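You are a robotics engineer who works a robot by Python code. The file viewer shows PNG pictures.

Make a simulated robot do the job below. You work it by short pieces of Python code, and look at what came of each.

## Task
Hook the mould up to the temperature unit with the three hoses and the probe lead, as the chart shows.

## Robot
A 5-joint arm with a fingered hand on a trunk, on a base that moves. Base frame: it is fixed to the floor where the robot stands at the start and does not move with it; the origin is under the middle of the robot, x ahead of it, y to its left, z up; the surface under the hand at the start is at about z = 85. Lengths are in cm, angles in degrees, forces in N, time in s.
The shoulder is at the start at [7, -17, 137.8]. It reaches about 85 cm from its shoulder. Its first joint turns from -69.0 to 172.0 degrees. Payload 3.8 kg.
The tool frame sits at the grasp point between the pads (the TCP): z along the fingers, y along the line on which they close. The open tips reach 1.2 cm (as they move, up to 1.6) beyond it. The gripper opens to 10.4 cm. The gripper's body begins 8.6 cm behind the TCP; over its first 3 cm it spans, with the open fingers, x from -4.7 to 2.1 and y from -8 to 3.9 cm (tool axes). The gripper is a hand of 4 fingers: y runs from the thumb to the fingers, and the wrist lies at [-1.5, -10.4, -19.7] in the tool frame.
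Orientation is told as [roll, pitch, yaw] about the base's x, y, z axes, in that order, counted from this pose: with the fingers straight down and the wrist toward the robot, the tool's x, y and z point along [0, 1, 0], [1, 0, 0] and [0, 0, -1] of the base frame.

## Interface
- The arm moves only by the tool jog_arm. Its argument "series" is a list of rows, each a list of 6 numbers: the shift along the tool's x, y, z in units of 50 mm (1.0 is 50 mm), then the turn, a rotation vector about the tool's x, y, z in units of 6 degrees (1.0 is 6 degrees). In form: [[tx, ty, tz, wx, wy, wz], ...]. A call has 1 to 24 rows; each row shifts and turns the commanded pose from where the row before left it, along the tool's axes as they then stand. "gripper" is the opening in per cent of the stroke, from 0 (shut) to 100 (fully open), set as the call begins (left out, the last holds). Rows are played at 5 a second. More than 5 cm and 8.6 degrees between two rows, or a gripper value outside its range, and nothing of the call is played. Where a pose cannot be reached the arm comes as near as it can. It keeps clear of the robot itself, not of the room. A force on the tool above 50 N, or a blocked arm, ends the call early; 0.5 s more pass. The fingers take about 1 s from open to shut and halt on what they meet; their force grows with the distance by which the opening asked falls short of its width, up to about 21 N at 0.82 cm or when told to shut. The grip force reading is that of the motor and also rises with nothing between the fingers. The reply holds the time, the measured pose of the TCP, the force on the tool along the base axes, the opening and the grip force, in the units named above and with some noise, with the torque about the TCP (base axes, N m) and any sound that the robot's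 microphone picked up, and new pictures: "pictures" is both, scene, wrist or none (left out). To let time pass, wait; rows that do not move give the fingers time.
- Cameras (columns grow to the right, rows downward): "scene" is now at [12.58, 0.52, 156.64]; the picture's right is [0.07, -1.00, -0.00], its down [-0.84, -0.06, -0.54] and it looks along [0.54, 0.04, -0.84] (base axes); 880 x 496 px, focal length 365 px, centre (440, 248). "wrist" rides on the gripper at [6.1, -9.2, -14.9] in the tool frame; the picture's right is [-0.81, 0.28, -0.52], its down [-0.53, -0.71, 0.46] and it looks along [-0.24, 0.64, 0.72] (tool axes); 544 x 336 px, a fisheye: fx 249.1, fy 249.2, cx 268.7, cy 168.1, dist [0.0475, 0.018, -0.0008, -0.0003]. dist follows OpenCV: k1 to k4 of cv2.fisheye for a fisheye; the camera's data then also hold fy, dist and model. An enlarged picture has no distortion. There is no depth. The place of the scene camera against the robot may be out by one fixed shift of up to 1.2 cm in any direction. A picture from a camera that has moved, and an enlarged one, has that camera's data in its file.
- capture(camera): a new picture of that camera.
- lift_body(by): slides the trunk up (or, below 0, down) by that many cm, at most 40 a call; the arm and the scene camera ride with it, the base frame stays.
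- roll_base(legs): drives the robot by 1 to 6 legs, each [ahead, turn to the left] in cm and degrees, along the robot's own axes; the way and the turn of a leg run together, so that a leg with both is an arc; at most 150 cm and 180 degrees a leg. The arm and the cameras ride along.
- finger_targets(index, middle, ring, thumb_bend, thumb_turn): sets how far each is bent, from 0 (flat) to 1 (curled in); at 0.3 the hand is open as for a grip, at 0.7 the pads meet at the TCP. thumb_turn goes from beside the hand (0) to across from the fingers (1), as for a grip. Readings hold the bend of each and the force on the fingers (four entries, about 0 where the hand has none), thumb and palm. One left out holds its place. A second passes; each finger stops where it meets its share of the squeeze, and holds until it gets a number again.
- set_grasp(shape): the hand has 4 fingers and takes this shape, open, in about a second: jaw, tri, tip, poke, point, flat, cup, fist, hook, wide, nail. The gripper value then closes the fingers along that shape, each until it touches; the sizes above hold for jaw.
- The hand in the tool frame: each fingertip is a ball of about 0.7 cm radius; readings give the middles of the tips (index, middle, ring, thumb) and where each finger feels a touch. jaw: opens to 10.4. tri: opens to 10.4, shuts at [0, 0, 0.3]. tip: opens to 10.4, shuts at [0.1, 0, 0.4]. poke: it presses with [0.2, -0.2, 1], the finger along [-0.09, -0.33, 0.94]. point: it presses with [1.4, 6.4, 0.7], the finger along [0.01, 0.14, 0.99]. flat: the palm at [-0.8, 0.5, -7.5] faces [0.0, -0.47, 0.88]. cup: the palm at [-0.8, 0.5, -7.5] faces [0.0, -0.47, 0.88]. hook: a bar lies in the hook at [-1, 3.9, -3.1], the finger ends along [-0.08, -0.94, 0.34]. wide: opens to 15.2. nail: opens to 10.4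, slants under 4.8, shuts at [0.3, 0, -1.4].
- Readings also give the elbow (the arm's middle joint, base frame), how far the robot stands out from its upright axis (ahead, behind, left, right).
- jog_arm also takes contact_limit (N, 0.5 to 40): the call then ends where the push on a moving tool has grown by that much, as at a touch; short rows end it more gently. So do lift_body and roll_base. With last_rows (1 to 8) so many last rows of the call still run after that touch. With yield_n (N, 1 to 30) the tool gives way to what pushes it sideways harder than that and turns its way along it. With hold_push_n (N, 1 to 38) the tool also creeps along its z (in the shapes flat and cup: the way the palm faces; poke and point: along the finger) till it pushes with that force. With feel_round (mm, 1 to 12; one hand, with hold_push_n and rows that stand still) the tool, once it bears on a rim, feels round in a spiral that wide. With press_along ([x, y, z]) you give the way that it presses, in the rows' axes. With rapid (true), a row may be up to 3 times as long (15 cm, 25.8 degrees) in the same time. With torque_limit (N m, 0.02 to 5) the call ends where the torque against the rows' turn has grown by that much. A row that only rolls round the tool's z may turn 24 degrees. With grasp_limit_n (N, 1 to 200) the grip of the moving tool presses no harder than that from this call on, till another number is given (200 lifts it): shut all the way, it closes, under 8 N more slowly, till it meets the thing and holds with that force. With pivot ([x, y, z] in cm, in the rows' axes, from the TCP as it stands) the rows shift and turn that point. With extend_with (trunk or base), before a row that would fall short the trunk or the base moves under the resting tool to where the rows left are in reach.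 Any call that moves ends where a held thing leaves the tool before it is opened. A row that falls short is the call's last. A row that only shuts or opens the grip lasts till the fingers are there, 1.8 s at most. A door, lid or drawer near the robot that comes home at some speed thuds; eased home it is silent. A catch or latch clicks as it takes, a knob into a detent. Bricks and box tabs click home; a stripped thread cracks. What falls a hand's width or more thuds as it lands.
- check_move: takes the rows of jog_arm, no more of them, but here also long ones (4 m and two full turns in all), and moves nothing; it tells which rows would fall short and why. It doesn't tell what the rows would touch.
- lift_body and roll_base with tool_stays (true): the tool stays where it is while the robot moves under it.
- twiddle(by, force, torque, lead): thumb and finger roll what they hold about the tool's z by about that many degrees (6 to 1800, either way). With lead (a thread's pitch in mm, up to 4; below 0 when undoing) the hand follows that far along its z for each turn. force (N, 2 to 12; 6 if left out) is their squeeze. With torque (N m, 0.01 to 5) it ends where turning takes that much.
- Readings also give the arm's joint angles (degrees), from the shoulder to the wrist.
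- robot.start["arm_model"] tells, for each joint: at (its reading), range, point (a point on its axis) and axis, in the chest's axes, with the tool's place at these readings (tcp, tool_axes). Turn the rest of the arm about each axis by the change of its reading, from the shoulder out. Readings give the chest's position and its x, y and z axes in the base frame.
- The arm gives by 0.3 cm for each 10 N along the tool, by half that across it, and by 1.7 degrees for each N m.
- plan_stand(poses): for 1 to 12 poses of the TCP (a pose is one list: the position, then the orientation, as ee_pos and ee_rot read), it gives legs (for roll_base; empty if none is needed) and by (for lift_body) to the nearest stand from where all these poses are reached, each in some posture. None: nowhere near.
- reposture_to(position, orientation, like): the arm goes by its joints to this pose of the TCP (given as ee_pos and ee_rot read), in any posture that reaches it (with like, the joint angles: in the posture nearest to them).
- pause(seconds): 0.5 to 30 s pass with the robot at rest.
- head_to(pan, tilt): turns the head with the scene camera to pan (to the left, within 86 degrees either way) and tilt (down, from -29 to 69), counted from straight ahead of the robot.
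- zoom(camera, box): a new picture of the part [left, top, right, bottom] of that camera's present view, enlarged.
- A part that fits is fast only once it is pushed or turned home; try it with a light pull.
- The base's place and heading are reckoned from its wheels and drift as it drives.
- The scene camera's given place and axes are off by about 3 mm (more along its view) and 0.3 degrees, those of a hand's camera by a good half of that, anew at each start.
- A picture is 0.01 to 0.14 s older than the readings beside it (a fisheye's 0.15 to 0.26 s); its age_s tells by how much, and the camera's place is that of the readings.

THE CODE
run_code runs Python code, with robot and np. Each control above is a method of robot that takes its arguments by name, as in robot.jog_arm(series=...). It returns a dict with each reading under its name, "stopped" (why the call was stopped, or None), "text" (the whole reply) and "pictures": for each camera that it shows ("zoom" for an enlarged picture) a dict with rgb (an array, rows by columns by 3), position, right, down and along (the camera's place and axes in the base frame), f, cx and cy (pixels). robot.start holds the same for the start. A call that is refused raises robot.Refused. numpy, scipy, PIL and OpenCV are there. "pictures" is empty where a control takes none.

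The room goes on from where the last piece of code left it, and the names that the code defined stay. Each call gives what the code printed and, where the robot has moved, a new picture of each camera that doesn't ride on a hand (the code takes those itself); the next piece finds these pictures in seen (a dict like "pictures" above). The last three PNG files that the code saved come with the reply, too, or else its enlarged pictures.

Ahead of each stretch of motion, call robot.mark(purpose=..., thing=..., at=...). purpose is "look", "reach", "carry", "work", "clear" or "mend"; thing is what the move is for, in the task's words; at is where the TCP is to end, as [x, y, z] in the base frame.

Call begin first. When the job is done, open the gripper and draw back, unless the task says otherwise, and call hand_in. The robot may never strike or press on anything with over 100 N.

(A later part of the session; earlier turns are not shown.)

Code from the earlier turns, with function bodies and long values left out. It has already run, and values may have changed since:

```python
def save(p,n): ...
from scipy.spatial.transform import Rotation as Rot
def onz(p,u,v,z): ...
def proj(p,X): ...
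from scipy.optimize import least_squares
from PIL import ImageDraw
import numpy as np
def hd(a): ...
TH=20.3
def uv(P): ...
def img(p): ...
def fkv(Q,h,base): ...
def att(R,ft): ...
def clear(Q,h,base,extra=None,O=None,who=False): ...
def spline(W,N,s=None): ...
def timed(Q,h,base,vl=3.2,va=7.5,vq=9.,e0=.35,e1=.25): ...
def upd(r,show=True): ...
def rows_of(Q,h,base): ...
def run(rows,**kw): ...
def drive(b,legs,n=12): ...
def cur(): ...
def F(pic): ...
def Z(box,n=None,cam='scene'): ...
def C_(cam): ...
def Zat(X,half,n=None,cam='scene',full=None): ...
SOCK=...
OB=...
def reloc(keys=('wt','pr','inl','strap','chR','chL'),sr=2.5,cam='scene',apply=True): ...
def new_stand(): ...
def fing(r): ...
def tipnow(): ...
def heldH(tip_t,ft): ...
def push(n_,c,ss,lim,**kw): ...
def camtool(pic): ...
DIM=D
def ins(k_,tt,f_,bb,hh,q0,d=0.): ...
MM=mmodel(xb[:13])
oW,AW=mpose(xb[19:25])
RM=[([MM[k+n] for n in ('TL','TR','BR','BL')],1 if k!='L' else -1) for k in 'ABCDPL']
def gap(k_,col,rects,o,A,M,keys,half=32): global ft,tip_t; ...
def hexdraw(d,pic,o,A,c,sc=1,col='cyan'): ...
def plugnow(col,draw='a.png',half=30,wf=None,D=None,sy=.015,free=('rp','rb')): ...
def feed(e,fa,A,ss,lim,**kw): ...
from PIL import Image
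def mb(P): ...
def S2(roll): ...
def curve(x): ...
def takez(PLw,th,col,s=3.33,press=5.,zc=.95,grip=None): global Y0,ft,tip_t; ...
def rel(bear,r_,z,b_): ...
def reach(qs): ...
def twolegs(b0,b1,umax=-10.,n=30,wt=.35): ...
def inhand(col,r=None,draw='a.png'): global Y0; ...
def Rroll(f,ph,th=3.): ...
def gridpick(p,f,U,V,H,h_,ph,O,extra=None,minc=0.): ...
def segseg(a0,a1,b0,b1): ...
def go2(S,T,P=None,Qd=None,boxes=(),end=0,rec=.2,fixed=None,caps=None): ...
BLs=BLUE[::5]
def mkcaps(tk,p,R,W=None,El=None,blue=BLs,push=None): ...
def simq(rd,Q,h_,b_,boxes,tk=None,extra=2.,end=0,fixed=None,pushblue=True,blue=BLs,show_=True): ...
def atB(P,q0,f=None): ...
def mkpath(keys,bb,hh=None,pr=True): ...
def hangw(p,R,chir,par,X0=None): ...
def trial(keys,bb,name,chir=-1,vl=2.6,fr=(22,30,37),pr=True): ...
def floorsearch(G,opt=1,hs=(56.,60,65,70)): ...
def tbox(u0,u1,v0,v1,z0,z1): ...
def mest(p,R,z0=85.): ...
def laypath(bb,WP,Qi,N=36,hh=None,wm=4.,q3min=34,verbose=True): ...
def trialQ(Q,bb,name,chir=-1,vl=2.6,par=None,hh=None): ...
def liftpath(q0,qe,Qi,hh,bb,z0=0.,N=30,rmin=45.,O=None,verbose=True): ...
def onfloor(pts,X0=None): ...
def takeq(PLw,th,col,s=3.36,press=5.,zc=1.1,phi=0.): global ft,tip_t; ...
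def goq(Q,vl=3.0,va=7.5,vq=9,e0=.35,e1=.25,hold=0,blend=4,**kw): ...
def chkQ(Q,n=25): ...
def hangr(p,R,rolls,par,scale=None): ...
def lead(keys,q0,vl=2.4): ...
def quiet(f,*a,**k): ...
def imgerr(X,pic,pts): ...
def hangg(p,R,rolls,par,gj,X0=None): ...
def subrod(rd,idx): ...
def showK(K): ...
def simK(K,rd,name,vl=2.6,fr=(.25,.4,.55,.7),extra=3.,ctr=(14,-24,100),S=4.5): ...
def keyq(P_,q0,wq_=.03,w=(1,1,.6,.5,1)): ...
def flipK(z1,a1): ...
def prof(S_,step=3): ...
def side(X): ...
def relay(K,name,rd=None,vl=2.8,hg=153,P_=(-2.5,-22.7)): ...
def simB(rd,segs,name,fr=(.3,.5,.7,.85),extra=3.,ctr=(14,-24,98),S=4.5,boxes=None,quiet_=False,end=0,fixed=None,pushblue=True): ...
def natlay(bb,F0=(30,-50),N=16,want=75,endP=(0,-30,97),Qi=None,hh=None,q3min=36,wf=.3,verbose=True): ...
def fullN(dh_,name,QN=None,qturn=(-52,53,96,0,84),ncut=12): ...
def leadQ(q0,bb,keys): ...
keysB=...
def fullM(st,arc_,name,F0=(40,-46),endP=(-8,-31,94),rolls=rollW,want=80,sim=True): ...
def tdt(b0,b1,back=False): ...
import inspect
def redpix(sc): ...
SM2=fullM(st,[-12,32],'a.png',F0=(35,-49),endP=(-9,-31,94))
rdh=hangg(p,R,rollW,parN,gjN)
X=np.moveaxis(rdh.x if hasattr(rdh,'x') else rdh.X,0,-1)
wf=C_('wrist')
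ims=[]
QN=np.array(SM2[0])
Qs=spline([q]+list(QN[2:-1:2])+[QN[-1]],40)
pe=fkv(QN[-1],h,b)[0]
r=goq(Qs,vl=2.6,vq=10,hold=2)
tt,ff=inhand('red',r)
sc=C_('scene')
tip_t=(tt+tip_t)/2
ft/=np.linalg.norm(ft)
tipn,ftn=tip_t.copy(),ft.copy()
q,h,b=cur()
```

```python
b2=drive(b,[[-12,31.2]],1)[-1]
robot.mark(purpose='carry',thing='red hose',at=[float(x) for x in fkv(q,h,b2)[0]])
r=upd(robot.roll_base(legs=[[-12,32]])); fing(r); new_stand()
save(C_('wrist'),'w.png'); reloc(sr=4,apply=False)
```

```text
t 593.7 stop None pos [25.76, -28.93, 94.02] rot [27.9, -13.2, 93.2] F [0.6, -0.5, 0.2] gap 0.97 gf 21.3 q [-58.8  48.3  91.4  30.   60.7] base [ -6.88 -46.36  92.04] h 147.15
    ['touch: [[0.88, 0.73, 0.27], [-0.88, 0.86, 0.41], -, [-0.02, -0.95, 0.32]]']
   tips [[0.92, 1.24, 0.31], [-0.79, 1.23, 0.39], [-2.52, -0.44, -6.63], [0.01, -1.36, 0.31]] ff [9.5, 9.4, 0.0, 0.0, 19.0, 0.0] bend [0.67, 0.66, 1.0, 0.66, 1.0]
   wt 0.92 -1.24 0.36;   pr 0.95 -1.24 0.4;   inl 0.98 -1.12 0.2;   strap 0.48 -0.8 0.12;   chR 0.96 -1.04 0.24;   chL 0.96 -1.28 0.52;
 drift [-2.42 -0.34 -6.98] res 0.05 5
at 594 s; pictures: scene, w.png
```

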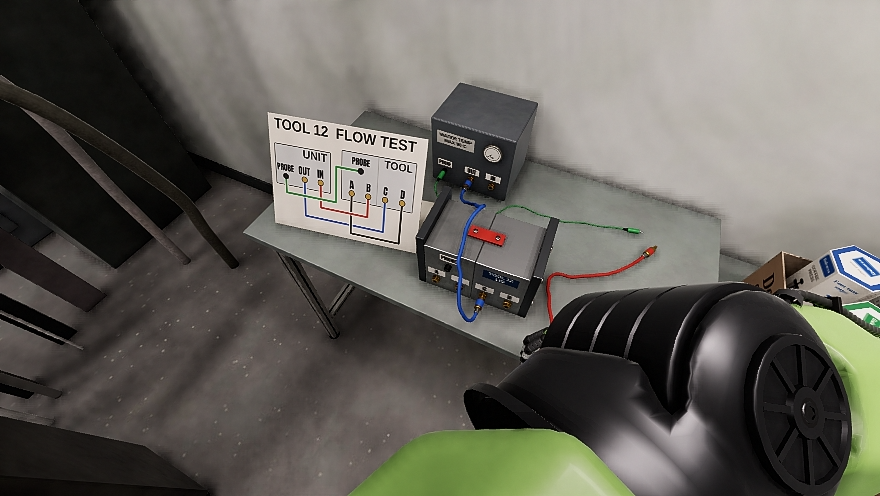

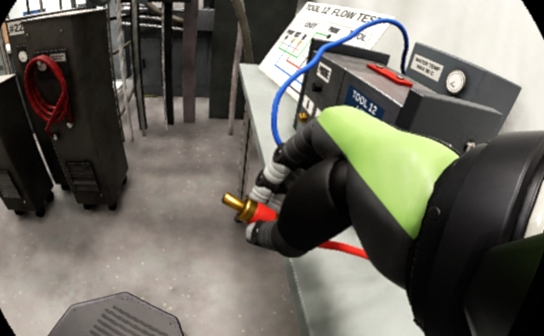

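```python
reloc(sr=4)
q,h,b=cur(); print(uv(b),b[2]-TH,mb(fkv(q,h,b)[0]),att(fkv(q,h,b)[1],ftn))
KB=leadQ(q,b,keysB[1:]); QB=spline(KB,30)
for x in QB[::2].tolist()+[QB[-1]]:
    p,R,_=fkv(np.array(x),h,b); print(np.round(x),mb(p).round(1),mb(p+R@tipn).round(1),att(R,ftn),clear(np.array(x),h,b,heldH(tipn,ftn),O={k:OB[k] for k in ('pC','blue1','blue2','sMP','sA','plateL','mould')},who=True))
print(chkQ(KB[1:]))
print(np.array([mb(x) for x in BLs]).round(1))
sc=C_('scene'); z=Z([410,180,570,340]); im=img(z); d=ImageDraw.Draw(im)
for u,v in proj(F(z),BLs): d.ellipse([u-2,v-2,u+2,v+2],fill='yellow')
im.save('a.png')
```

```text
wt 0.92 -1.24 0.36;   pr 0.95 -1.24 0.4;   inl 0.98 -1.12 0.2;   strap 0.48 -0.8 0.12;   chR 0.96 -1.04 0.24;   chL 0.96 -1.28 0.52;
 drift [-2.42 -0.34 -6.98] res 0.05 5
[-24.92 -40.57] 64.75873618044226 [-13.02 -20.09  93.92] [-175.5   25.2  -14.5]
[-59.  48.  91.  30.  61.] [-13.  -20.1  93.9] [-16.  -19.1  95.1] [-175.5   25.2  -14.5] {}
[-57.  46.  97.  16.  62.] [-12.6 -18.2  92.5] [-15.4 -16.8  93.5] [176.1  22.1  -9.2] {}
[-55.  44. 102.   1.  63.] [-12.2 -16.7  91.6] [-14.9 -14.9  92.4] [168.   18.8  -4.4] {}
[-53.  41. 107. -13.  65.] [-11.9 -15.6  91.1] [-14.3 -13.4  91.7] [159.7  15.4  -0.2] {'blue1': (5.7, (11,))}
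[-50.  38. 111. -27.  67.] [-11.7 -14.6  91. ] [-13.7 -12.1  91.5] [150.9  12.3   3.5] {'blue1': (4.9, (11,))}
[-46.  35. 114. -40.  70.] [-11.5 -13.7  91.1] [-13.2 -10.8  91.4] [141.5   9.7   6.8] {'pC': (5.3, (11,)), 'blue1': (4.3, (11,))}
[-42.  31. 116. -53.  73.] [-11.6 -12.5  91.2] [-12.7  -9.4  91.4] [131.2   7.8  10. ] {'pC': (4.7, (11,)), 'blue1': (3.7, (11,))}
[-36.  26. 117. -65.  77.] [-12.1 -10.7  91.3] [-12.6  -7.5  91.4] [119.9   6.6  13.5] {'pC': (4.0, (11,)), 'blue1': (2.7, (11,))}
[-29.  20. 116. -76.  82.] [-13.   -7.9  91.3] [-12.8  -4.6  91.3] [107.6   6.   18. ] {'pC': (3.6, (11,)), 'blue1': (0.8, (11,)), 'blue2': (4.5, (7,))}
[-22.  15. 114. -85.  90.] [-13.9  -4.3  91.3] [-13.   -1.1  91.3] [94.9  5.3 22.8] {'pC': (4.2, (11,)), 'blue1': (-0.9, (7,)), 'blue2': (2.7, (7,))}
[-15.  12. 109. -91. 100.] [-13.8  -0.9  91.2] [-12.2   2.   91.2] [81.4  4.2 26.2] {'pC': (4.8, (11,)), 'blue1': (-1.0, (14,)), 'blue2': (1.4, (14,))}
[ -9.  10. 104. -95. 112.] [-12.6   1.6  91. ] [-10.3   4.1  91. ] [67.4  3.1 27.5] {'pC': (5.0, (11,)), 'blue1': (-1.6, (14,)), 'blue2': (0.7, (14,))}
[ -4.  10.  99. -98. 125.] [-10.8   2.9  90.7] [-8.   4.7 90.6] [53.4  2.2 26.7] {'pC': (4.6, (11,)), 'blue1': (-1.1, (14,)), 'blue2': (0.2, (14,))}
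[   0.   10.   93. -101.  137.] [-8.8  3.4 90.3] [-5.7  4.6 90.1] [40.   1.3 24.2] {'pC': (4.0, (11,)), 'blue1': (-0.8, (14,)), 'blue2': (-0.3, (14,)), 'sA': (5.7, (19,))}
[   6.   11.   84. -106.  147.] [-6.7  3.1 89.9] [-3.4  3.5 89.6] [27.7  0.2 18.7] {'pC': (3.0, (11,)), 'blue1': (-0.7, (14,)), 'blue2': (-0.5, (4,)), 'sMP': (4.6, (9,)), 'sA': (3.7, (19,)), 'plateL': (3.6, (5,)), 'mould': (5.0, (19,))}
[   8.   13.   80. -110.  150.] [-4.8 -0.1 89.6] [-1.5 -0.  89.3] [22.9  0.  11.8] {'pC': (-0.1, (11,)), 'blue1': (-2.6, (12,)), 'blue2': (-3.1, (4,)), 'sMP': (2.5, (9,)), 'sA': (5.0, (19,)), 'plateL': (2.9, (5,)), 'mould': (3.1, (19,))}
ok
[[ -4.2  -6.   89.5]
 [ -7.3  -5.2  90.5]
 [ -8.3  -4.3  93.7]
 [ -7.6  -3.   96.9]
 [ -5.2  -2.2  99.5]
 [ -2.8  -1.  101.8]
 [ -0.3   0.2 103.9]
 [  2.7   0.6 105.9]
 [  5.3   0.6 108.2]
 [  8.6  -0.2 109.2]
 [ 11.5  -1.9 108. ]
 [ 13.1  -0.3 105.5]
 [ 15.3   0.9 102.9]
 [ 17.4   2.1 100.4]
 [ 19.4   3.9  98. ]
 [ 21.4   5.8  95.7]
 [ 23.7   7.6  93.7]
 [ 26.5   9.   92. ]
 [ 29.9   9.6  90.9]]
at 594 s; pictures: scene, a.png
```

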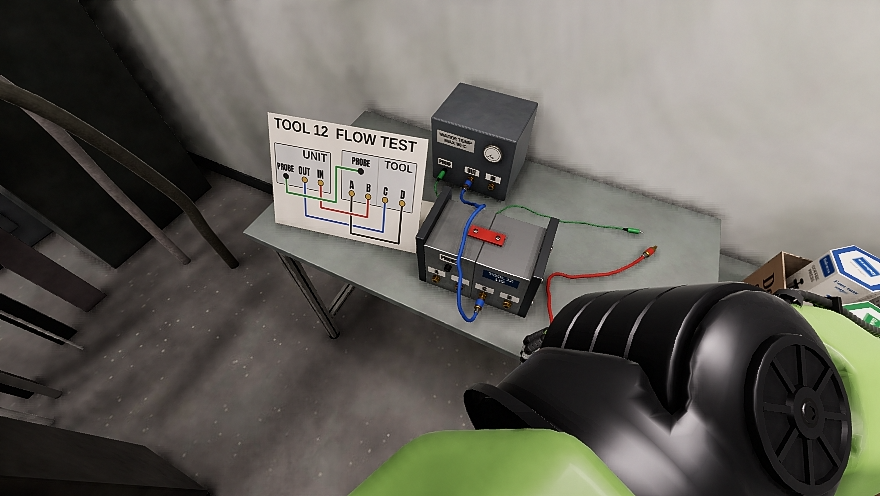

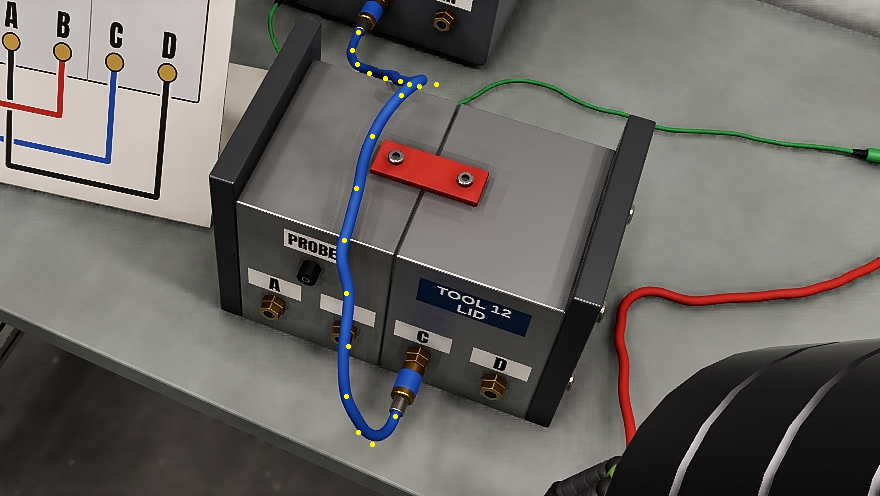

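```python
Qd=timed(spline(KB,30),h,b,vl=2.4,vq=10,e1=.2); print(len(Qd))
P_=np.array([mb(fkv(x,h,b)[0]+fkv(x,h,b)[1]@tipn) for x in Qd]); n1=int(np.argmin(np.linalg.norm(P_-[-6.5,4.7,90.3],axis=1))); print(n1,P_[n1])
robot.mark(purpose='carry',thing='red hose',at=[float(x) for x in fkv(Qd[-1],h,b)[0]])
r=run(rows_of(Qd[:n1+1],h,b)); fing(r)
save(C_('wrist'),'w.png'); z=Z([390,200,610,350],'a.png')
```

```text
28
21 [-6.8   4.68 90.38]
t 598.6 stop None pos [16.98, -6.81, 90.6] rot [2.8, 25.5, -37.8] F [-0.6, 0.2, 0.6] gap 0.99 gf 21.2 q [ -2.   10.3  96.3 -99.9 131.1] base [ -6.93 -46.33  92.05] h 147.31
    ['touch: [[0.82, 0.97, 0.23], [-0.75, 0.9, 0.47], -, [-0.01, -0.87, 0.33]]', "joints allow a turn about the tool's z of: [0.0, 0.0]"]
   tips [[0.79, 1.2, 0.43], [-0.77, 1.27, 0.39], [-2.52, -0.44, -6.63], [0.04, -1.33, 0.27]] ff [9.6, 11.8, 0.1, 0.0, 21.2, 0.1] bend [0.67, 0.66, 1.0, 0.66, 1.0]
at 599 s; pictures: scene, w.png, a.png
```

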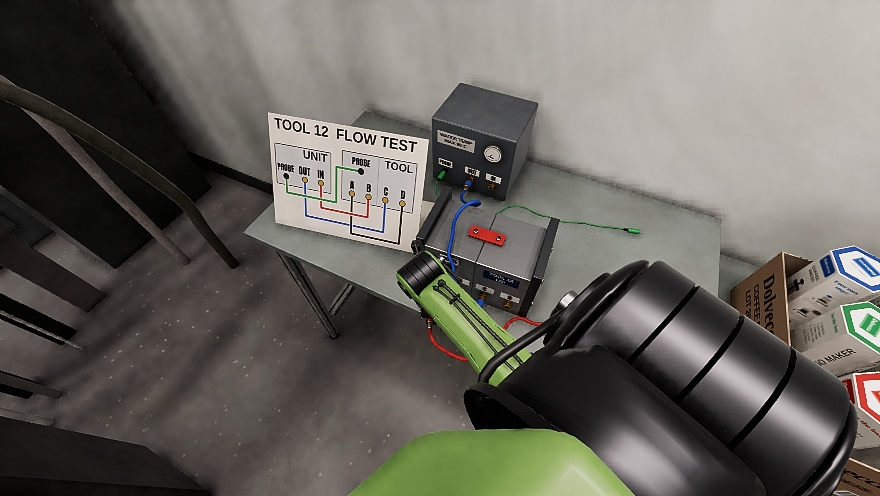

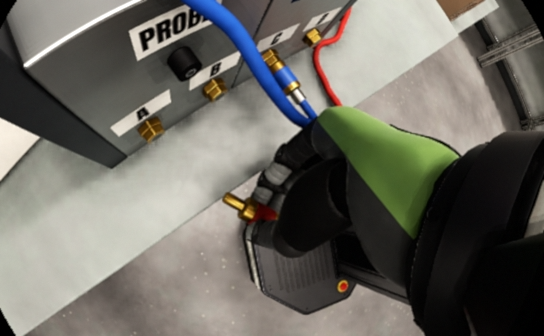

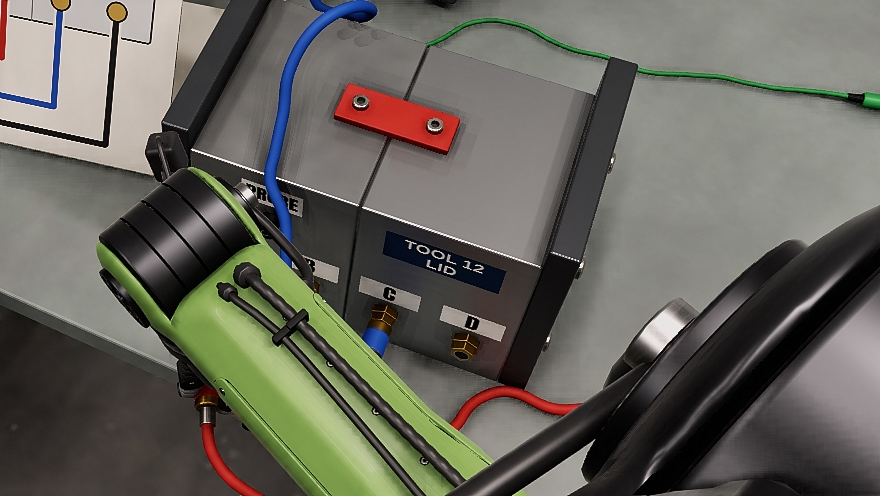

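```python
q,h,b=cur(); Q2=Qd[n1:].copy(); Q2[0]=q
r=run(rows_of(Q2,h,b)+[[0]*6]*3,contact_limit=6); fing(r)
e,fa,tt,ff=gap('B','red',RM,oW,AW,MM,'ABCD')
```

```text
t 603.0 stop None pos [22.78, -7.39, 89.52] rot [1.1, 11.9, -61.6] F [-0.7, -0.1, 0.5] gap 0.99 gf 20.7 q [   7.6   13.4   79.9 -109.3  149.8] base [ -6.94 -46.31  92.04] h 147.31
    ['mean force: [-0.79, 0.08, 0.79]', 'touch: [[0.82, 0.96, 0.31], [-0.84, 0.88, 0.45], -, [0.09, -0.96, 0.32]]', "joints allow a turn about the tool's z of: [0.0, 0.0]"]
   tips [[0.79, 1.2, 0.43], [-0.77, 1.27, 0.39], [-2.52, -0.44, -6.63], [0.04, -1.33, 0.27]] ff [9.8, 11.6, 0.0, 0.0, 21.3, 0.0] bend [0.66, 0.66, 1.0, 0.66, 1.0]
  face: n 20 med 0.003 offset [  0.34   0.17 -16.87   0.01  -0.    -0.27] sd [0.01 0.12 0.66]
  edges {'sil': 40, 'band': 36, 'tip': 5} med res 0.003 cm sd depth 0.028
  in hand [ 3.28 -0.13  0.26] [-0.2 -2. ] was [ 3.29 -0.13  0.37] [ 1.5 -1.7] {'rp': 0.439, 'rb': 0.878}
tip-socket along/left/up [-1.79 -0.18 16.6 ] plug yaw/pitch [0.54 1.64]
at 603 s; pictures: scene, w.png, a.png
```

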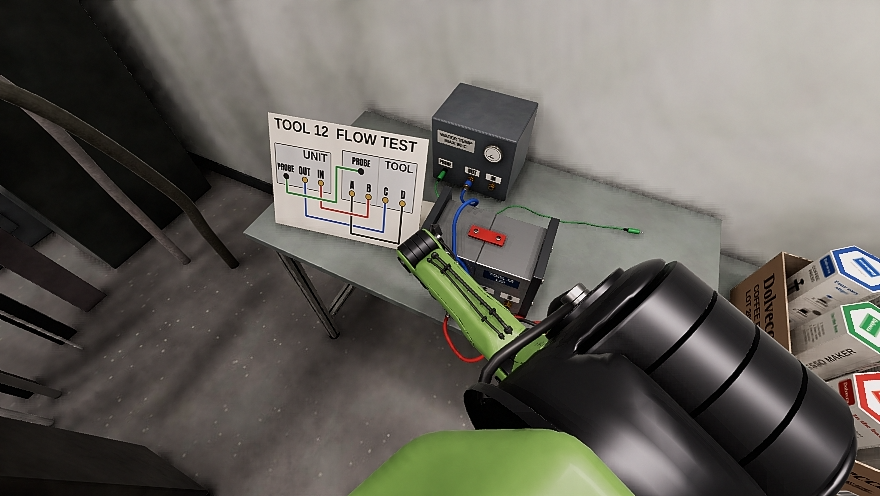

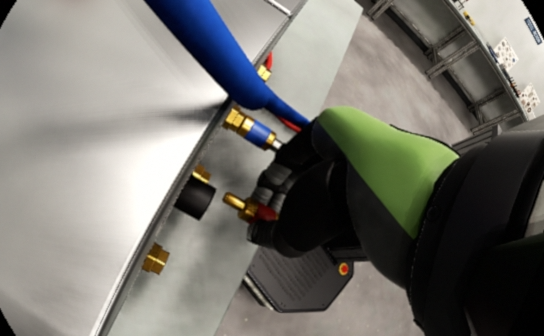

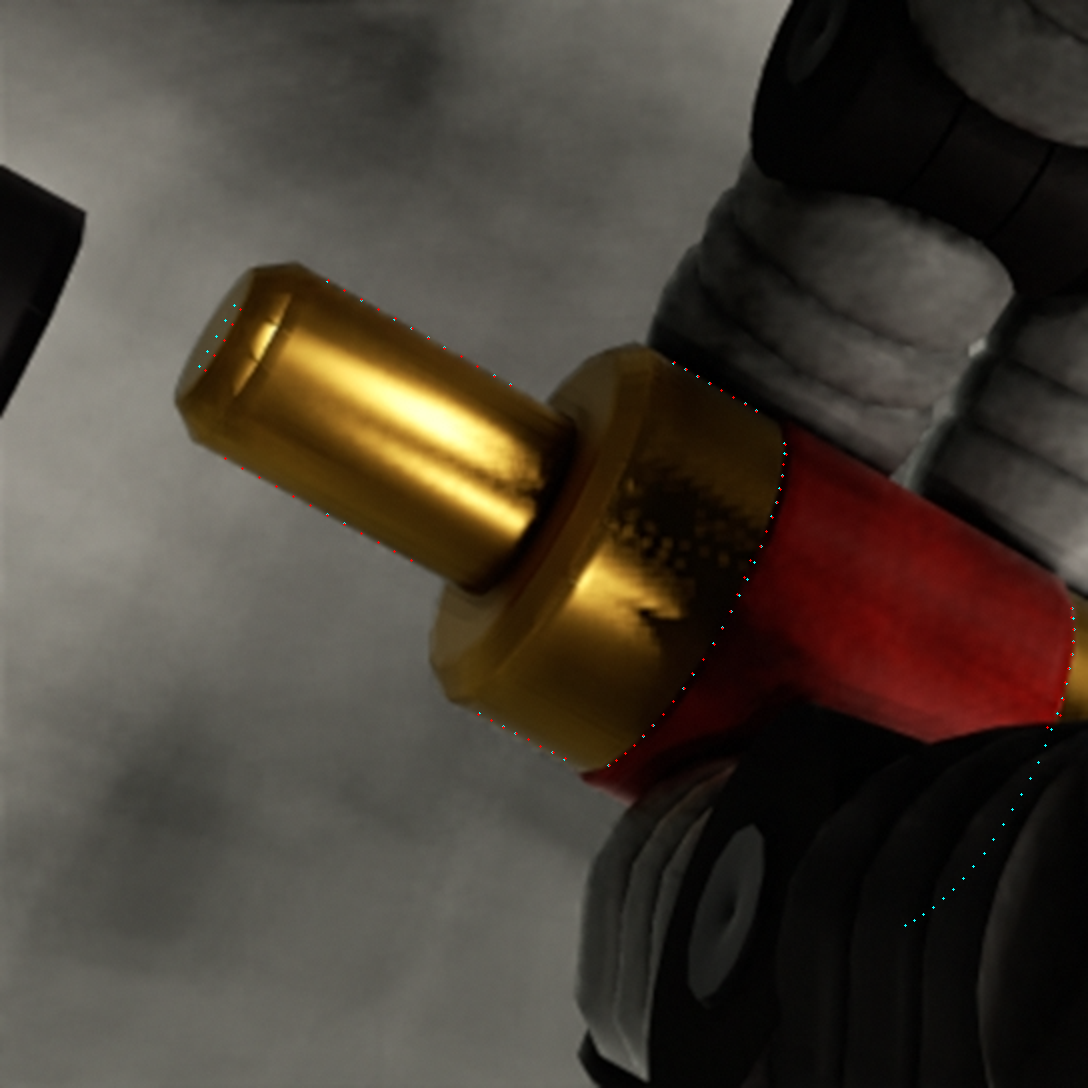

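```python
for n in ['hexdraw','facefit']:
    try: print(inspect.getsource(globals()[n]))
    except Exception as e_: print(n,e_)
print(MM,RM,oW,AW)
wf=C_('wrist'); ZS={k:Zat(oW+AW@(MM[k]+[.5,0,0]),24,None,'wrist',wf) for k in 'ABC'}
W_=Image.new('RGB',(544*3,544))
for i,k in enumerate('ABC'):
    im=img(ZS[k]).resize((544,544),Image.BICUBIC); print(ZS[k]['rgb'].shape); d=ImageDraw.Draw(im); hexdraw(d,ZS[k],oW,AW,MM[k],544/ZS[k]['rgb'].shape[0]); W_.paste(im,(544*i,0))
W_.save('a.png')
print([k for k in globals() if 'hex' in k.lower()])
```

```text
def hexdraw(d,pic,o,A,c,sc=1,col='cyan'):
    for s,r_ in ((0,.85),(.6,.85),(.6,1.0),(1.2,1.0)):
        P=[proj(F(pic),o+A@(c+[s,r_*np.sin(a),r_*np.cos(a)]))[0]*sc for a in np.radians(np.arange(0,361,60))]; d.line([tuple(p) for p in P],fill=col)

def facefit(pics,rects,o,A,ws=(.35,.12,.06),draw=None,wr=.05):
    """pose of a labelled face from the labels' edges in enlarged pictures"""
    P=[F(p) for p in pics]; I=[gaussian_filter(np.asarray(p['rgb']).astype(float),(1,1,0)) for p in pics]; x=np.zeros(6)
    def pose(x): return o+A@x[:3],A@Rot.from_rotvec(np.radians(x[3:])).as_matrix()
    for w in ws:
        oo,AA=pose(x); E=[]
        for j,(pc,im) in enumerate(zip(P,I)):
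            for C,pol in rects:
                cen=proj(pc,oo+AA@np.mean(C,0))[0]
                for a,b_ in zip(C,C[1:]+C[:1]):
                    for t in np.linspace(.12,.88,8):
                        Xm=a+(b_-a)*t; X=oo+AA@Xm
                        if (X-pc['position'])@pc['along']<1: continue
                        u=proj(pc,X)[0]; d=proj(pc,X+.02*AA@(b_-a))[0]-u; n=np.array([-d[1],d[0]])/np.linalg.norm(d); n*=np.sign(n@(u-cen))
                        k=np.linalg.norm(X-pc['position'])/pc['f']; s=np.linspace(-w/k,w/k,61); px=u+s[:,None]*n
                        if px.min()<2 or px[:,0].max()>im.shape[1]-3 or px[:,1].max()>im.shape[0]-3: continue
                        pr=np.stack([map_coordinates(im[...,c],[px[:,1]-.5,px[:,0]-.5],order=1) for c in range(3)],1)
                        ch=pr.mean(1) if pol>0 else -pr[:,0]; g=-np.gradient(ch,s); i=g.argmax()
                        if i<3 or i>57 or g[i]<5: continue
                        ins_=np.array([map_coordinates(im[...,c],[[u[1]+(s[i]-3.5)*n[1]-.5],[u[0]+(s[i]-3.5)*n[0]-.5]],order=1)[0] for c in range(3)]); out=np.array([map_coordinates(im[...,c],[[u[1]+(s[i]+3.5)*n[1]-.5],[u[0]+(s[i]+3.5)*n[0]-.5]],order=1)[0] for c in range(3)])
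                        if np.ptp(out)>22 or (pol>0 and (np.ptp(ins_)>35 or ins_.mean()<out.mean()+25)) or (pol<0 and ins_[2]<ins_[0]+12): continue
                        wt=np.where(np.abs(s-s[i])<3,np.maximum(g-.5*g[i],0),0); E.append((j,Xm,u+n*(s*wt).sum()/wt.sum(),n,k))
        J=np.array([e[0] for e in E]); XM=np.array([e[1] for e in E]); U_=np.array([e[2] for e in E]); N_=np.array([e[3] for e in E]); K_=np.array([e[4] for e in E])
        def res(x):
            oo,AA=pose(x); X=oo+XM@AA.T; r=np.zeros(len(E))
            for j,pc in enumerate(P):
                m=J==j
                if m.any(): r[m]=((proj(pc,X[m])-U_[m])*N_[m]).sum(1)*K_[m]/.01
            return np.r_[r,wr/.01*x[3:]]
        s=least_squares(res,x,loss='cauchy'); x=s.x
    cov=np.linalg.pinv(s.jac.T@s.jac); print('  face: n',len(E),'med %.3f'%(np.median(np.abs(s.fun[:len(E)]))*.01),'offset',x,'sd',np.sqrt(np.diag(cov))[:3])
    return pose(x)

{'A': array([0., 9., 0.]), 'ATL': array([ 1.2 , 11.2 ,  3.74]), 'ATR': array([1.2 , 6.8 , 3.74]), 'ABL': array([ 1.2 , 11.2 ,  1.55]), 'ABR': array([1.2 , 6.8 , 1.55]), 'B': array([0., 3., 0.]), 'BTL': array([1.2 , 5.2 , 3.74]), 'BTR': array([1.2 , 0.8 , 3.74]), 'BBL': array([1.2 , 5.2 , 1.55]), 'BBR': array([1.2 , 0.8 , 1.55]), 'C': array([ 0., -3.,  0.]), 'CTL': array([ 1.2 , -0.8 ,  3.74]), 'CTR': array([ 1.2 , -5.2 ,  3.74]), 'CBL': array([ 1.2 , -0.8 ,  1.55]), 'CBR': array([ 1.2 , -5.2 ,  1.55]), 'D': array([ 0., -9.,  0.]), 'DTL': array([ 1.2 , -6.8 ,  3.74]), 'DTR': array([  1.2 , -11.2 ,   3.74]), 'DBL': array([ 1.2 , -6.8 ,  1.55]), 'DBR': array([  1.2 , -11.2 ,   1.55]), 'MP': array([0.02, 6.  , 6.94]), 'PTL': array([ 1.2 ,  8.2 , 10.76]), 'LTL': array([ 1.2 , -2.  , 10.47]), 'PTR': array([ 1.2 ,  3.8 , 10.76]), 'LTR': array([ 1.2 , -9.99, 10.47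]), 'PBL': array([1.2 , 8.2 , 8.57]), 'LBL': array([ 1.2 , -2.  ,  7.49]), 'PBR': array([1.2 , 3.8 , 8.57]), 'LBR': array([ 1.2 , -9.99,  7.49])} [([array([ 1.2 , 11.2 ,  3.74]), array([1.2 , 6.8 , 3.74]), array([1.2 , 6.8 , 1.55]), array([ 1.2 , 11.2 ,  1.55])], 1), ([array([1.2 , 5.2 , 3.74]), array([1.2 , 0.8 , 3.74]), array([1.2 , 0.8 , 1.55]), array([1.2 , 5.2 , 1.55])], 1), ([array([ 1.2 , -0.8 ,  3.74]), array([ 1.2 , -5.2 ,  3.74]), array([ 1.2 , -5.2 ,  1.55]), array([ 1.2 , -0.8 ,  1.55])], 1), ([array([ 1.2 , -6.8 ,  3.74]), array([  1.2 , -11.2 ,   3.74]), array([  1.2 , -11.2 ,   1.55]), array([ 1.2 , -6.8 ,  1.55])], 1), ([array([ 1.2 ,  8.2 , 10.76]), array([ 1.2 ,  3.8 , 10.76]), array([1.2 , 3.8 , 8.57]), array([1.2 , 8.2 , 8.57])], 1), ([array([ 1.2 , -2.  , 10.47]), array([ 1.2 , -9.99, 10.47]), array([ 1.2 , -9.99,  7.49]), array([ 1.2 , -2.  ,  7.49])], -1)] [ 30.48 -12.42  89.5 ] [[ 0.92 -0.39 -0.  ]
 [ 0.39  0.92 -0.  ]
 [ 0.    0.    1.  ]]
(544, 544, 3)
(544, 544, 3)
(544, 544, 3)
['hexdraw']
at 603 s; pictures: a.png
```

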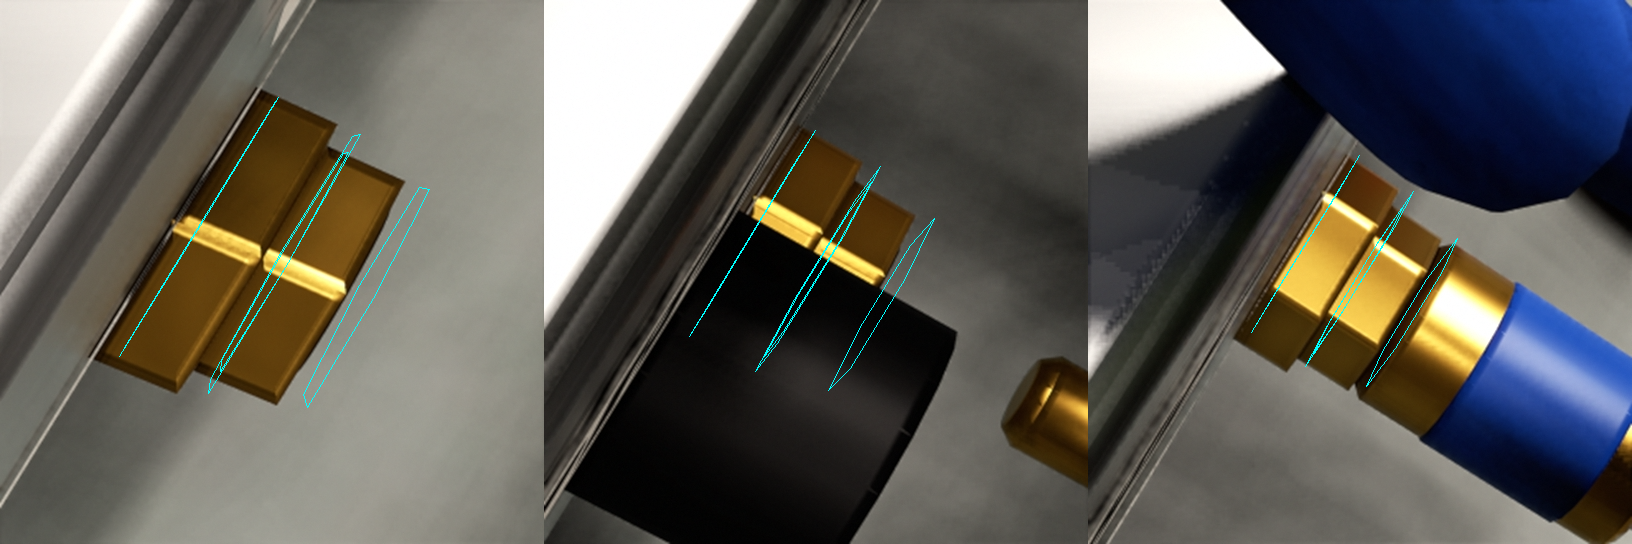

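```python
def hexfit(picks,ZS,o,A,M):
    def pose(x): return o+A@x[:3],A@Rot.from_rotvec(np.radians([0,0,x[3]])).as_matrix()
    def res(x):
        oo,AA=pose(x); out=[]
        for k,s,big,ang,u,v in picks:
            r_=x[4] if big else x[5]; X=oo+AA@(M[k]+[s,r_*np.sin(np.radians(ang)),r_*np.cos(np.radians(ang))]); pc=F(ZS[k])
            out+=list((proj(pc,X)[0]-[u,v])*np.linalg.norm(X-pc['position'])/pc['f']/.015)
        return np.r_[out,x[3]/.4,(x[4]-1)/.05,(x[5]-.85)/.05]
    s=least_squares(res,[0,0,0,0,1,.85],loss='soft_l1'); print('hexfit',s.x.round(3),'res',(np.abs(s.fun[:-3])*.015).round(2).max(),'sd',np.sqrt(np.diag(np.linalg.pinv(s.jac.T@s.jac)))[:3].round(3)); return pose(s.x)
picks=[('A',.6,1,0,259,257),('A',0,0,0,346,289),('A',.6,1,-60,337,123),('A',.6,1,60,178,393),('A',0,0,-60,405,181),('A',0,0,60,277,405),
('B',.6,1,0,277,238),('B',0,0,0,341,277),('B',.6,1,-60,319,161),('B',0,0,-60,370,215),
('C',.6,1,0,290,228),('C',0,0,0,339,270),('C',.6,1,60,239,320),('C',0,0,60,293,346),('C',.6,1,-60,310,186),('C',.6,1,120,200,372)]
o2,A_=hexfit(picks,ZS,oW,AW,MM)
W_=Image.new('RGB',(544*3,544))
for i,k in enumerate('ABC'):
    im=img(ZS[k]); d=ImageDraw.Draw(im); hexdraw(d,ZS[k],o2,A_,MM[k],1); W_.paste(im,(544*i,0))
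p1,R1=camtool(ZS['B'])
tf,f_,_,_=plugnow('red',wf=wf,sy=None,free=(),draw=None)
tt,ff=inhand('red',draw=None)
for x,y in ((tf,f_),(tt,ff),(tip_t,ft)):
    e=A_.T@(p1+R1@x-(o2+A_@MM['B'])); fa=A_.T@R1@y; print('tip-socket',e,np.degrees([np.arctan2(fa[1],fa[0]),np.arcsin(fa[2])]))
W_.save('a.png')
```

```text
hexfit [ 0.14  0.04 -0.1  -0.21  1.04  0.87] res 0.07 sd [0.01 0.01 0.02]
  edges {'sil': 40, 'band': 36, 'tip': 4} med res 0.004 cm sd depth 0.032
  in hand [3.2  0.02 0.5 ] [ 0.8 -1.1] was [ 3.29 -0.13  0.37] [ 1.5 -1.7] {}
  edges {'sil': 40, 'band': 36, 'tip': 5} med res 0.003 cm sd depth 0.029
  in hand [ 3.26 -0.1   0.3 ] [ 0.  -1.8] was [ 3.29 -0.13  0.37] [ 1.5 -1.7] {'rp': 0.44, 'rb': 0.88}
   pinch [-0.04  0.    0.3 ]
tip-socket [-1.67 -0.13 -0.44] [-0.16  0.47]
tip-socket [-1.6  -0.06 -0.22] [0.39 1.38]
tip-socket [-1.57 -0.02 -0.28] [ 0.58 -0.1 ]
at 603 s; pictures: a.png
```

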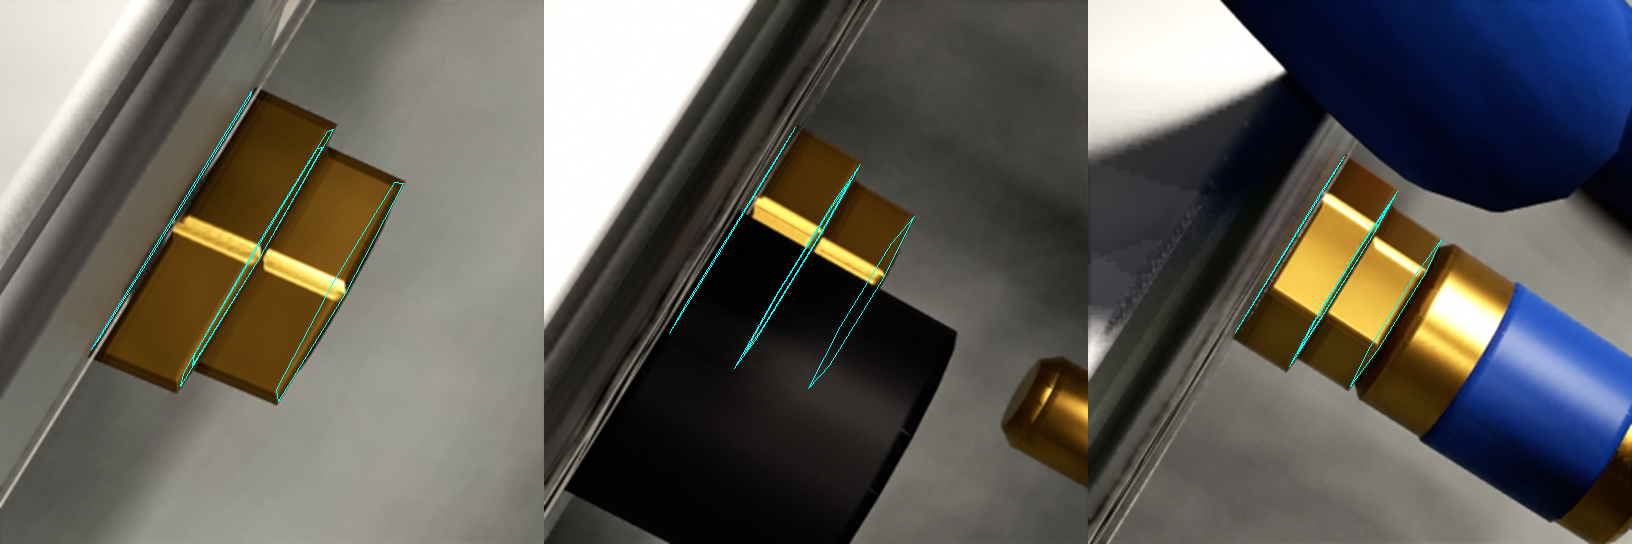

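```python
tip_t,ft=tt.copy(),ff.copy()
e=np.array([-1.6,-.07,-.29]); fa=np.array([1,.005,.012]); fa/=np.linalg.norm(fa)
SB=o2+A_@MM['B']; AB=A_.copy()
robot.mark(purpose='work',thing='red hose',at=[float(x) for x in fkv(*cur())[0]+2.6*AB[:,0]])
t00=tipnow()
r=feed(e,fa,AB,[.3,.7,1.1,1.4,1.65,1.9,2.15,2.4,2.6],lim=3.5); fing(r)
print('depth',e[0]+AB[:,0]@(tipnow()-t00))
wf=C_('wrist'); z=Zat(SB-1.2*AB[:,0],45,'a.png','wrist',wf)
```

```text
t 605.0 stop stopped in row 7: the force on the tool changed by as much as was asked; the commanded pose now lies on the row's line, as far along as the tool got pos [24.15, -6.36, 89.8] rot [0.5, 9.7, -62.4] F [-2.6, -1.5, 0.6] gap 0.99 gf 21.2 q [  11.3   14.5   74.6 -109.9  148.7] base [ -6.98 -46.31  92.05] h 147.31
    ['touch: [[0.77, 0.87, 0.34], [-0.84, 0.91, 0.5], -, [-0.01, -0.84, 0.23]]', "joints allow a turn about the tool's z of: [0.0, 0.0]", "stopped in row 7: the force on the tool changed by as much as was asked; the commanded pose now lies on the row's line, as far along as the tool got"]
moved [1.76 0.16 0.21] F [-2.98 -0.38  0.61] [9.7, 11.3, 0.0, 0.0, 21.6, 0.1]
   tips [[0.79, 1.2, 0.43], [-0.77, 1.27, 0.39], [-2.52, -0.44, -6.63], [0.04, -1.33, 0.27]] ff [9.7, 11.3, 0.0, 0.0, 21.6, 0.1] bend [0.67, 0.65, 1.0, 0.66, 1.0]
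depth 0.1573180613413201
at 605 s; pictures: scene, a.png
```

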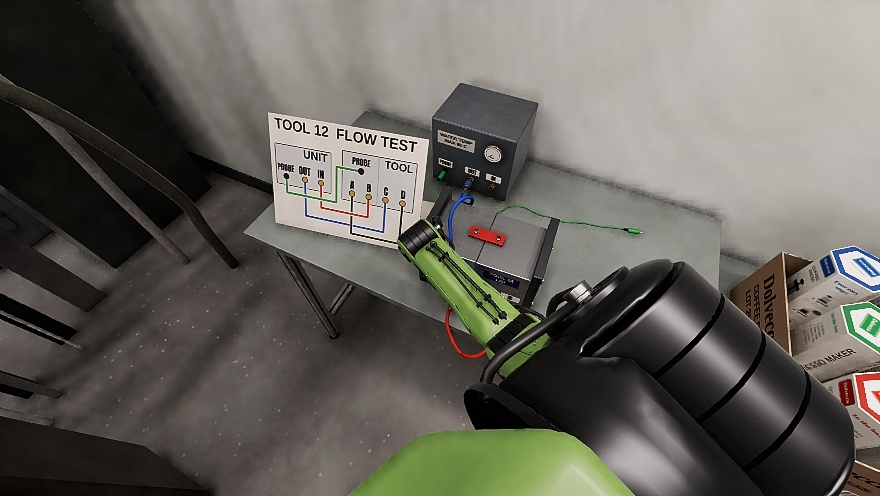

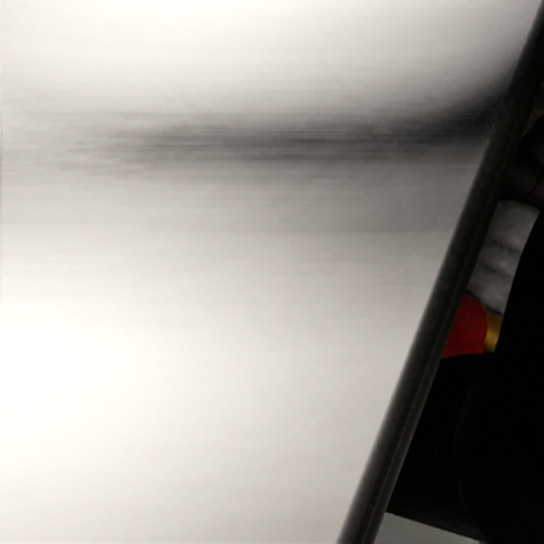

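```python
r=push(AB[:,0],[0,0,.05],[.15,.3,.45,.6,.75,.9,1.05],lim=8); fing(r)
print('depth',AB.T@(tipnow()-t00)+e)
```

```text
t 607.2 stop stopped in row 7: the force on the tool changed by as much as was asked; the commanded pose now lies on the row's line, as far along as the tool got pos [24.71, -6.26, 89.73] rot [0.4, 9.2, -62.6] F [-3.3, -0.6, 0.3] gap 0.96 gf 21.4 q [  12.2   14.8   73.  -109.8  148.4] base [ -7.01 -46.3   92.04] h 147.18
    ['touch: [[0.73, 0.72, 0.28], [-0.81, 1.04, 0.42], -, [-0.07, -0.95, 0.27]]', "joints allow a turn about the tool's z of: [0.0, 0.0]", "stopped in row 7: the force on the tool changed by as much as was asked; the commanded pose now lies on the row's line, as far along as the tool got"]
moved 0.44 -0.04 -0.18 F along/left/up -3.3 0.7 0.3 [8.9, 12.0, 0.0, 0.1, 22.0, 0.0]
   tips [[0.82, 1.24, 0.25], [-0.77, 1.27, 0.39], [-2.52, -0.44, -6.63], [-0.14, -1.28, 0.33]] ff [8.9, 12.0, 0.0, 0.1, 22.0, 0.0] bend [0.67, 0.65, 1.0, 0.66, 1.0]
depth [ 0.6   0.05 -0.26]
at 607 s; pictures: scene
```

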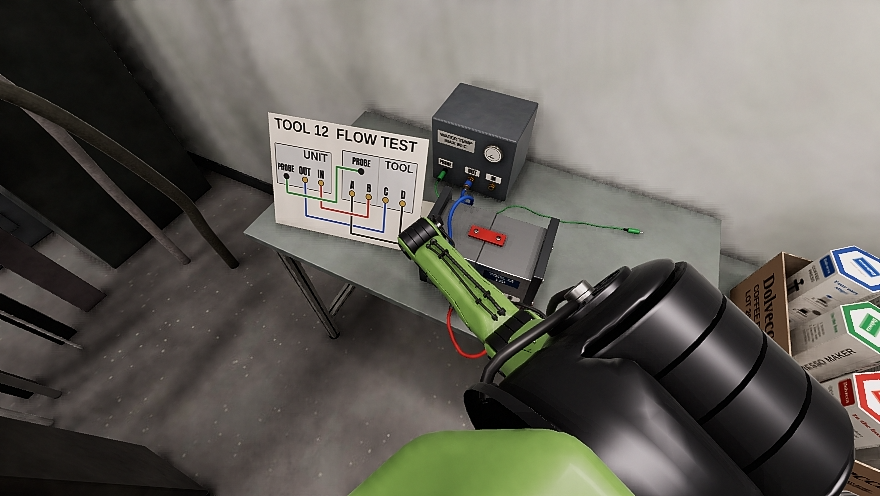

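```python
wf=C_('wrist'); save(wf,'w.png'); p,R=camtool(wf); z=Zat(p+R@(tip_t-3.6*ft),28,None,'wrist',wf); p,R=camtool(z)
I=np.asarray(z['rgb']).astype(float); I=np.clip(255*(I/255)**.6*1.2,0,255); im=Image.fromarray(I.astype(np.uint8)).resize((1088,1088),Image.BICUBIC); d=ImageDraw.Draw(im)
print(DIM)
e2=np.cross(ft,[0,0,1.]); e2/=np.linalg.norm(e2); e3=np.cross(ft,e2)
for s in (DIM.get('b0',2.6),DIM.get('b1',4.0),4.6):
    for a in np.radians(np.arange(0,360,10)):
        u,v=proj(F(z),p+R@(tip_t-s*ft+.89*(np.cos(a)*e2+np.sin(a)*e3)))[0]*2; d.ellipse([u-2,v-2,u+2,v+2],fill='cyan')
im.save('a.png')
z=Z([400,230,560,340],'b.png')
```

```text
{'rp': np.float64(0.4414966905528545), 'rb': np.float64(0.899099748699989), 'sb': np.float64(2.368881176903952), 'sb2': np.float64(3.9520646861617026), 's0': 0.0}
at 607 s; pictures: w.png, a.png, b.png
```

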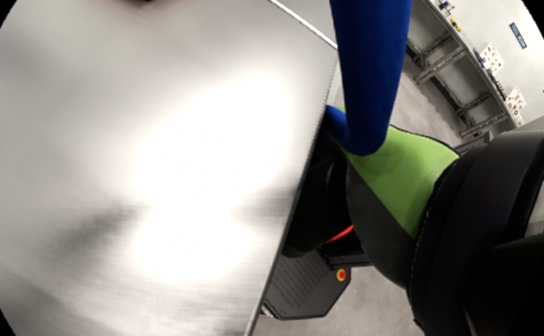

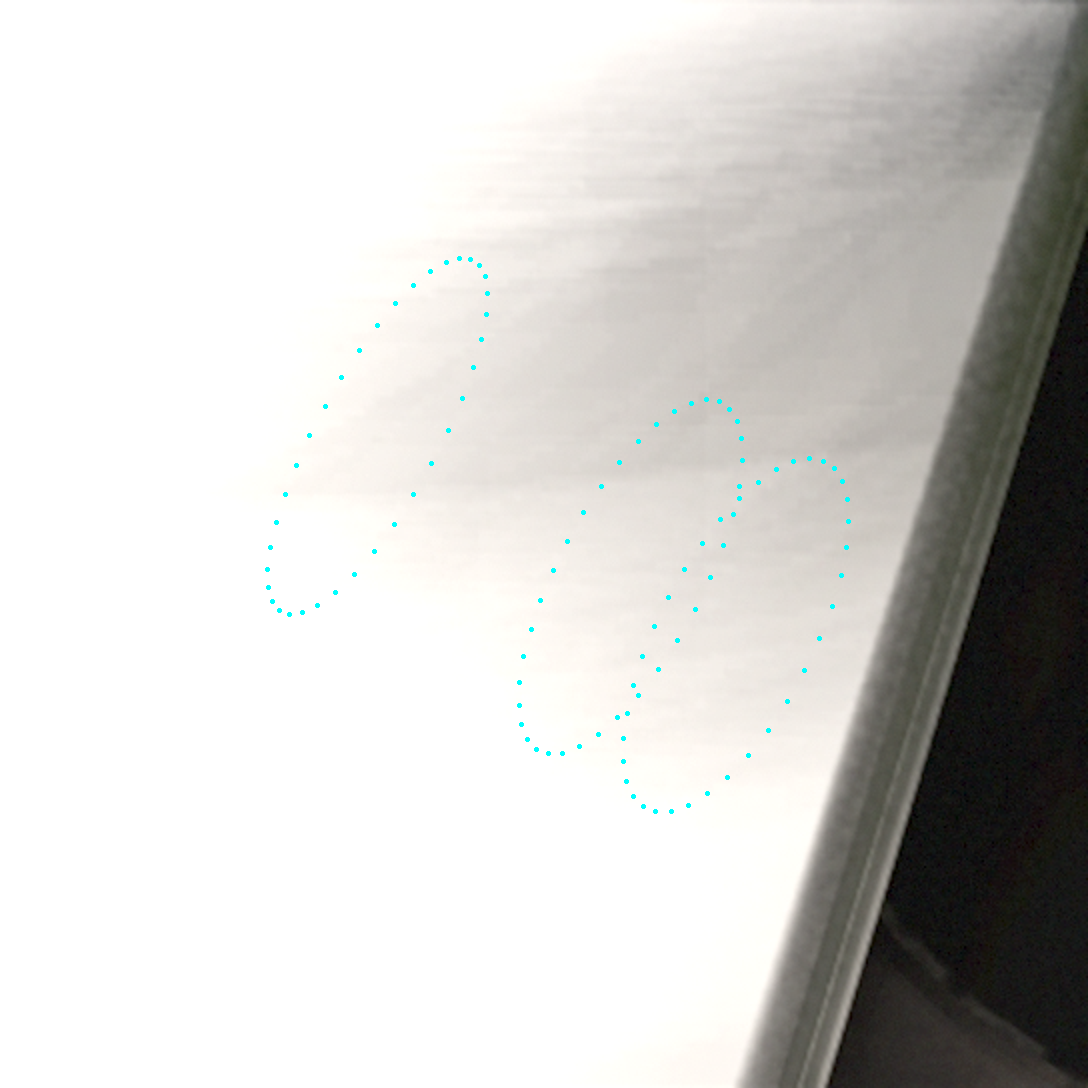

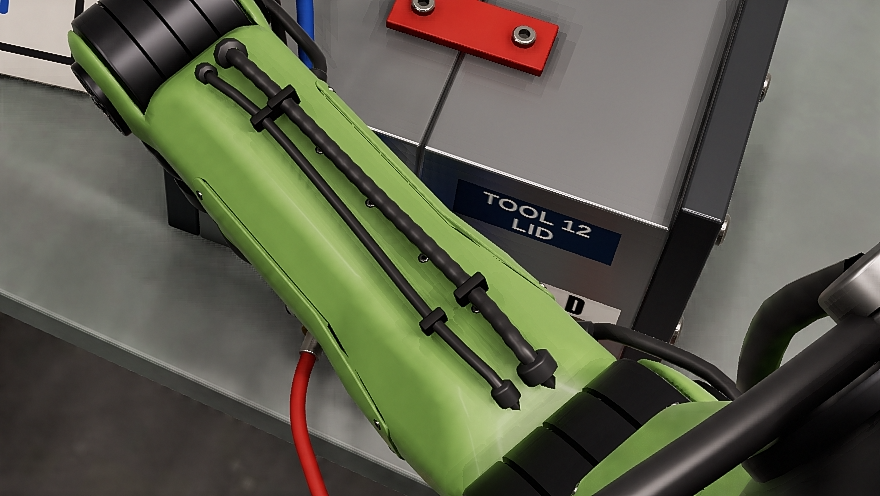

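```python
sc=C_('scene'); SBs=SOCK['B'][0]; nB=hd(22.9)
z=Zat(SBs-5.2*nB,14,None,'scene',sc); im=img(z).resize((1760,992),Image.BICUBIC); d=ImageDraw.Draw(im)
for dep,col in ((0,'yellow'),(1.0,'cyan')):
    for a in np.radians(np.arange(0,360,12)):
        u,v=proj(F(z),SBs+(dep-5.8)*nB+.5*(np.cos(a)*AW[:,1]+np.sin(a)*AW[:,2]))[0]*2; d.ellipse([u-2,v-2,u+2,v+2],fill=col)
im.save('a.png')
z2=Zat(oW+AW@[1.2,-7,6],24,None,'scene',sc); im=img(z2); d=ImageDraw.Draw(im)
for k in ('LTL','LTR','LBR','LBL','DTR','DTL','DBR'):
    u,v=proj(F(z2),oW+AW@MM[k])[0]; d.ellipse([u-2,v-2,u+2,v+2],fill='red')
im.save('b.png')
```

```text
at 607 s; pictures: a.png, b.png
```

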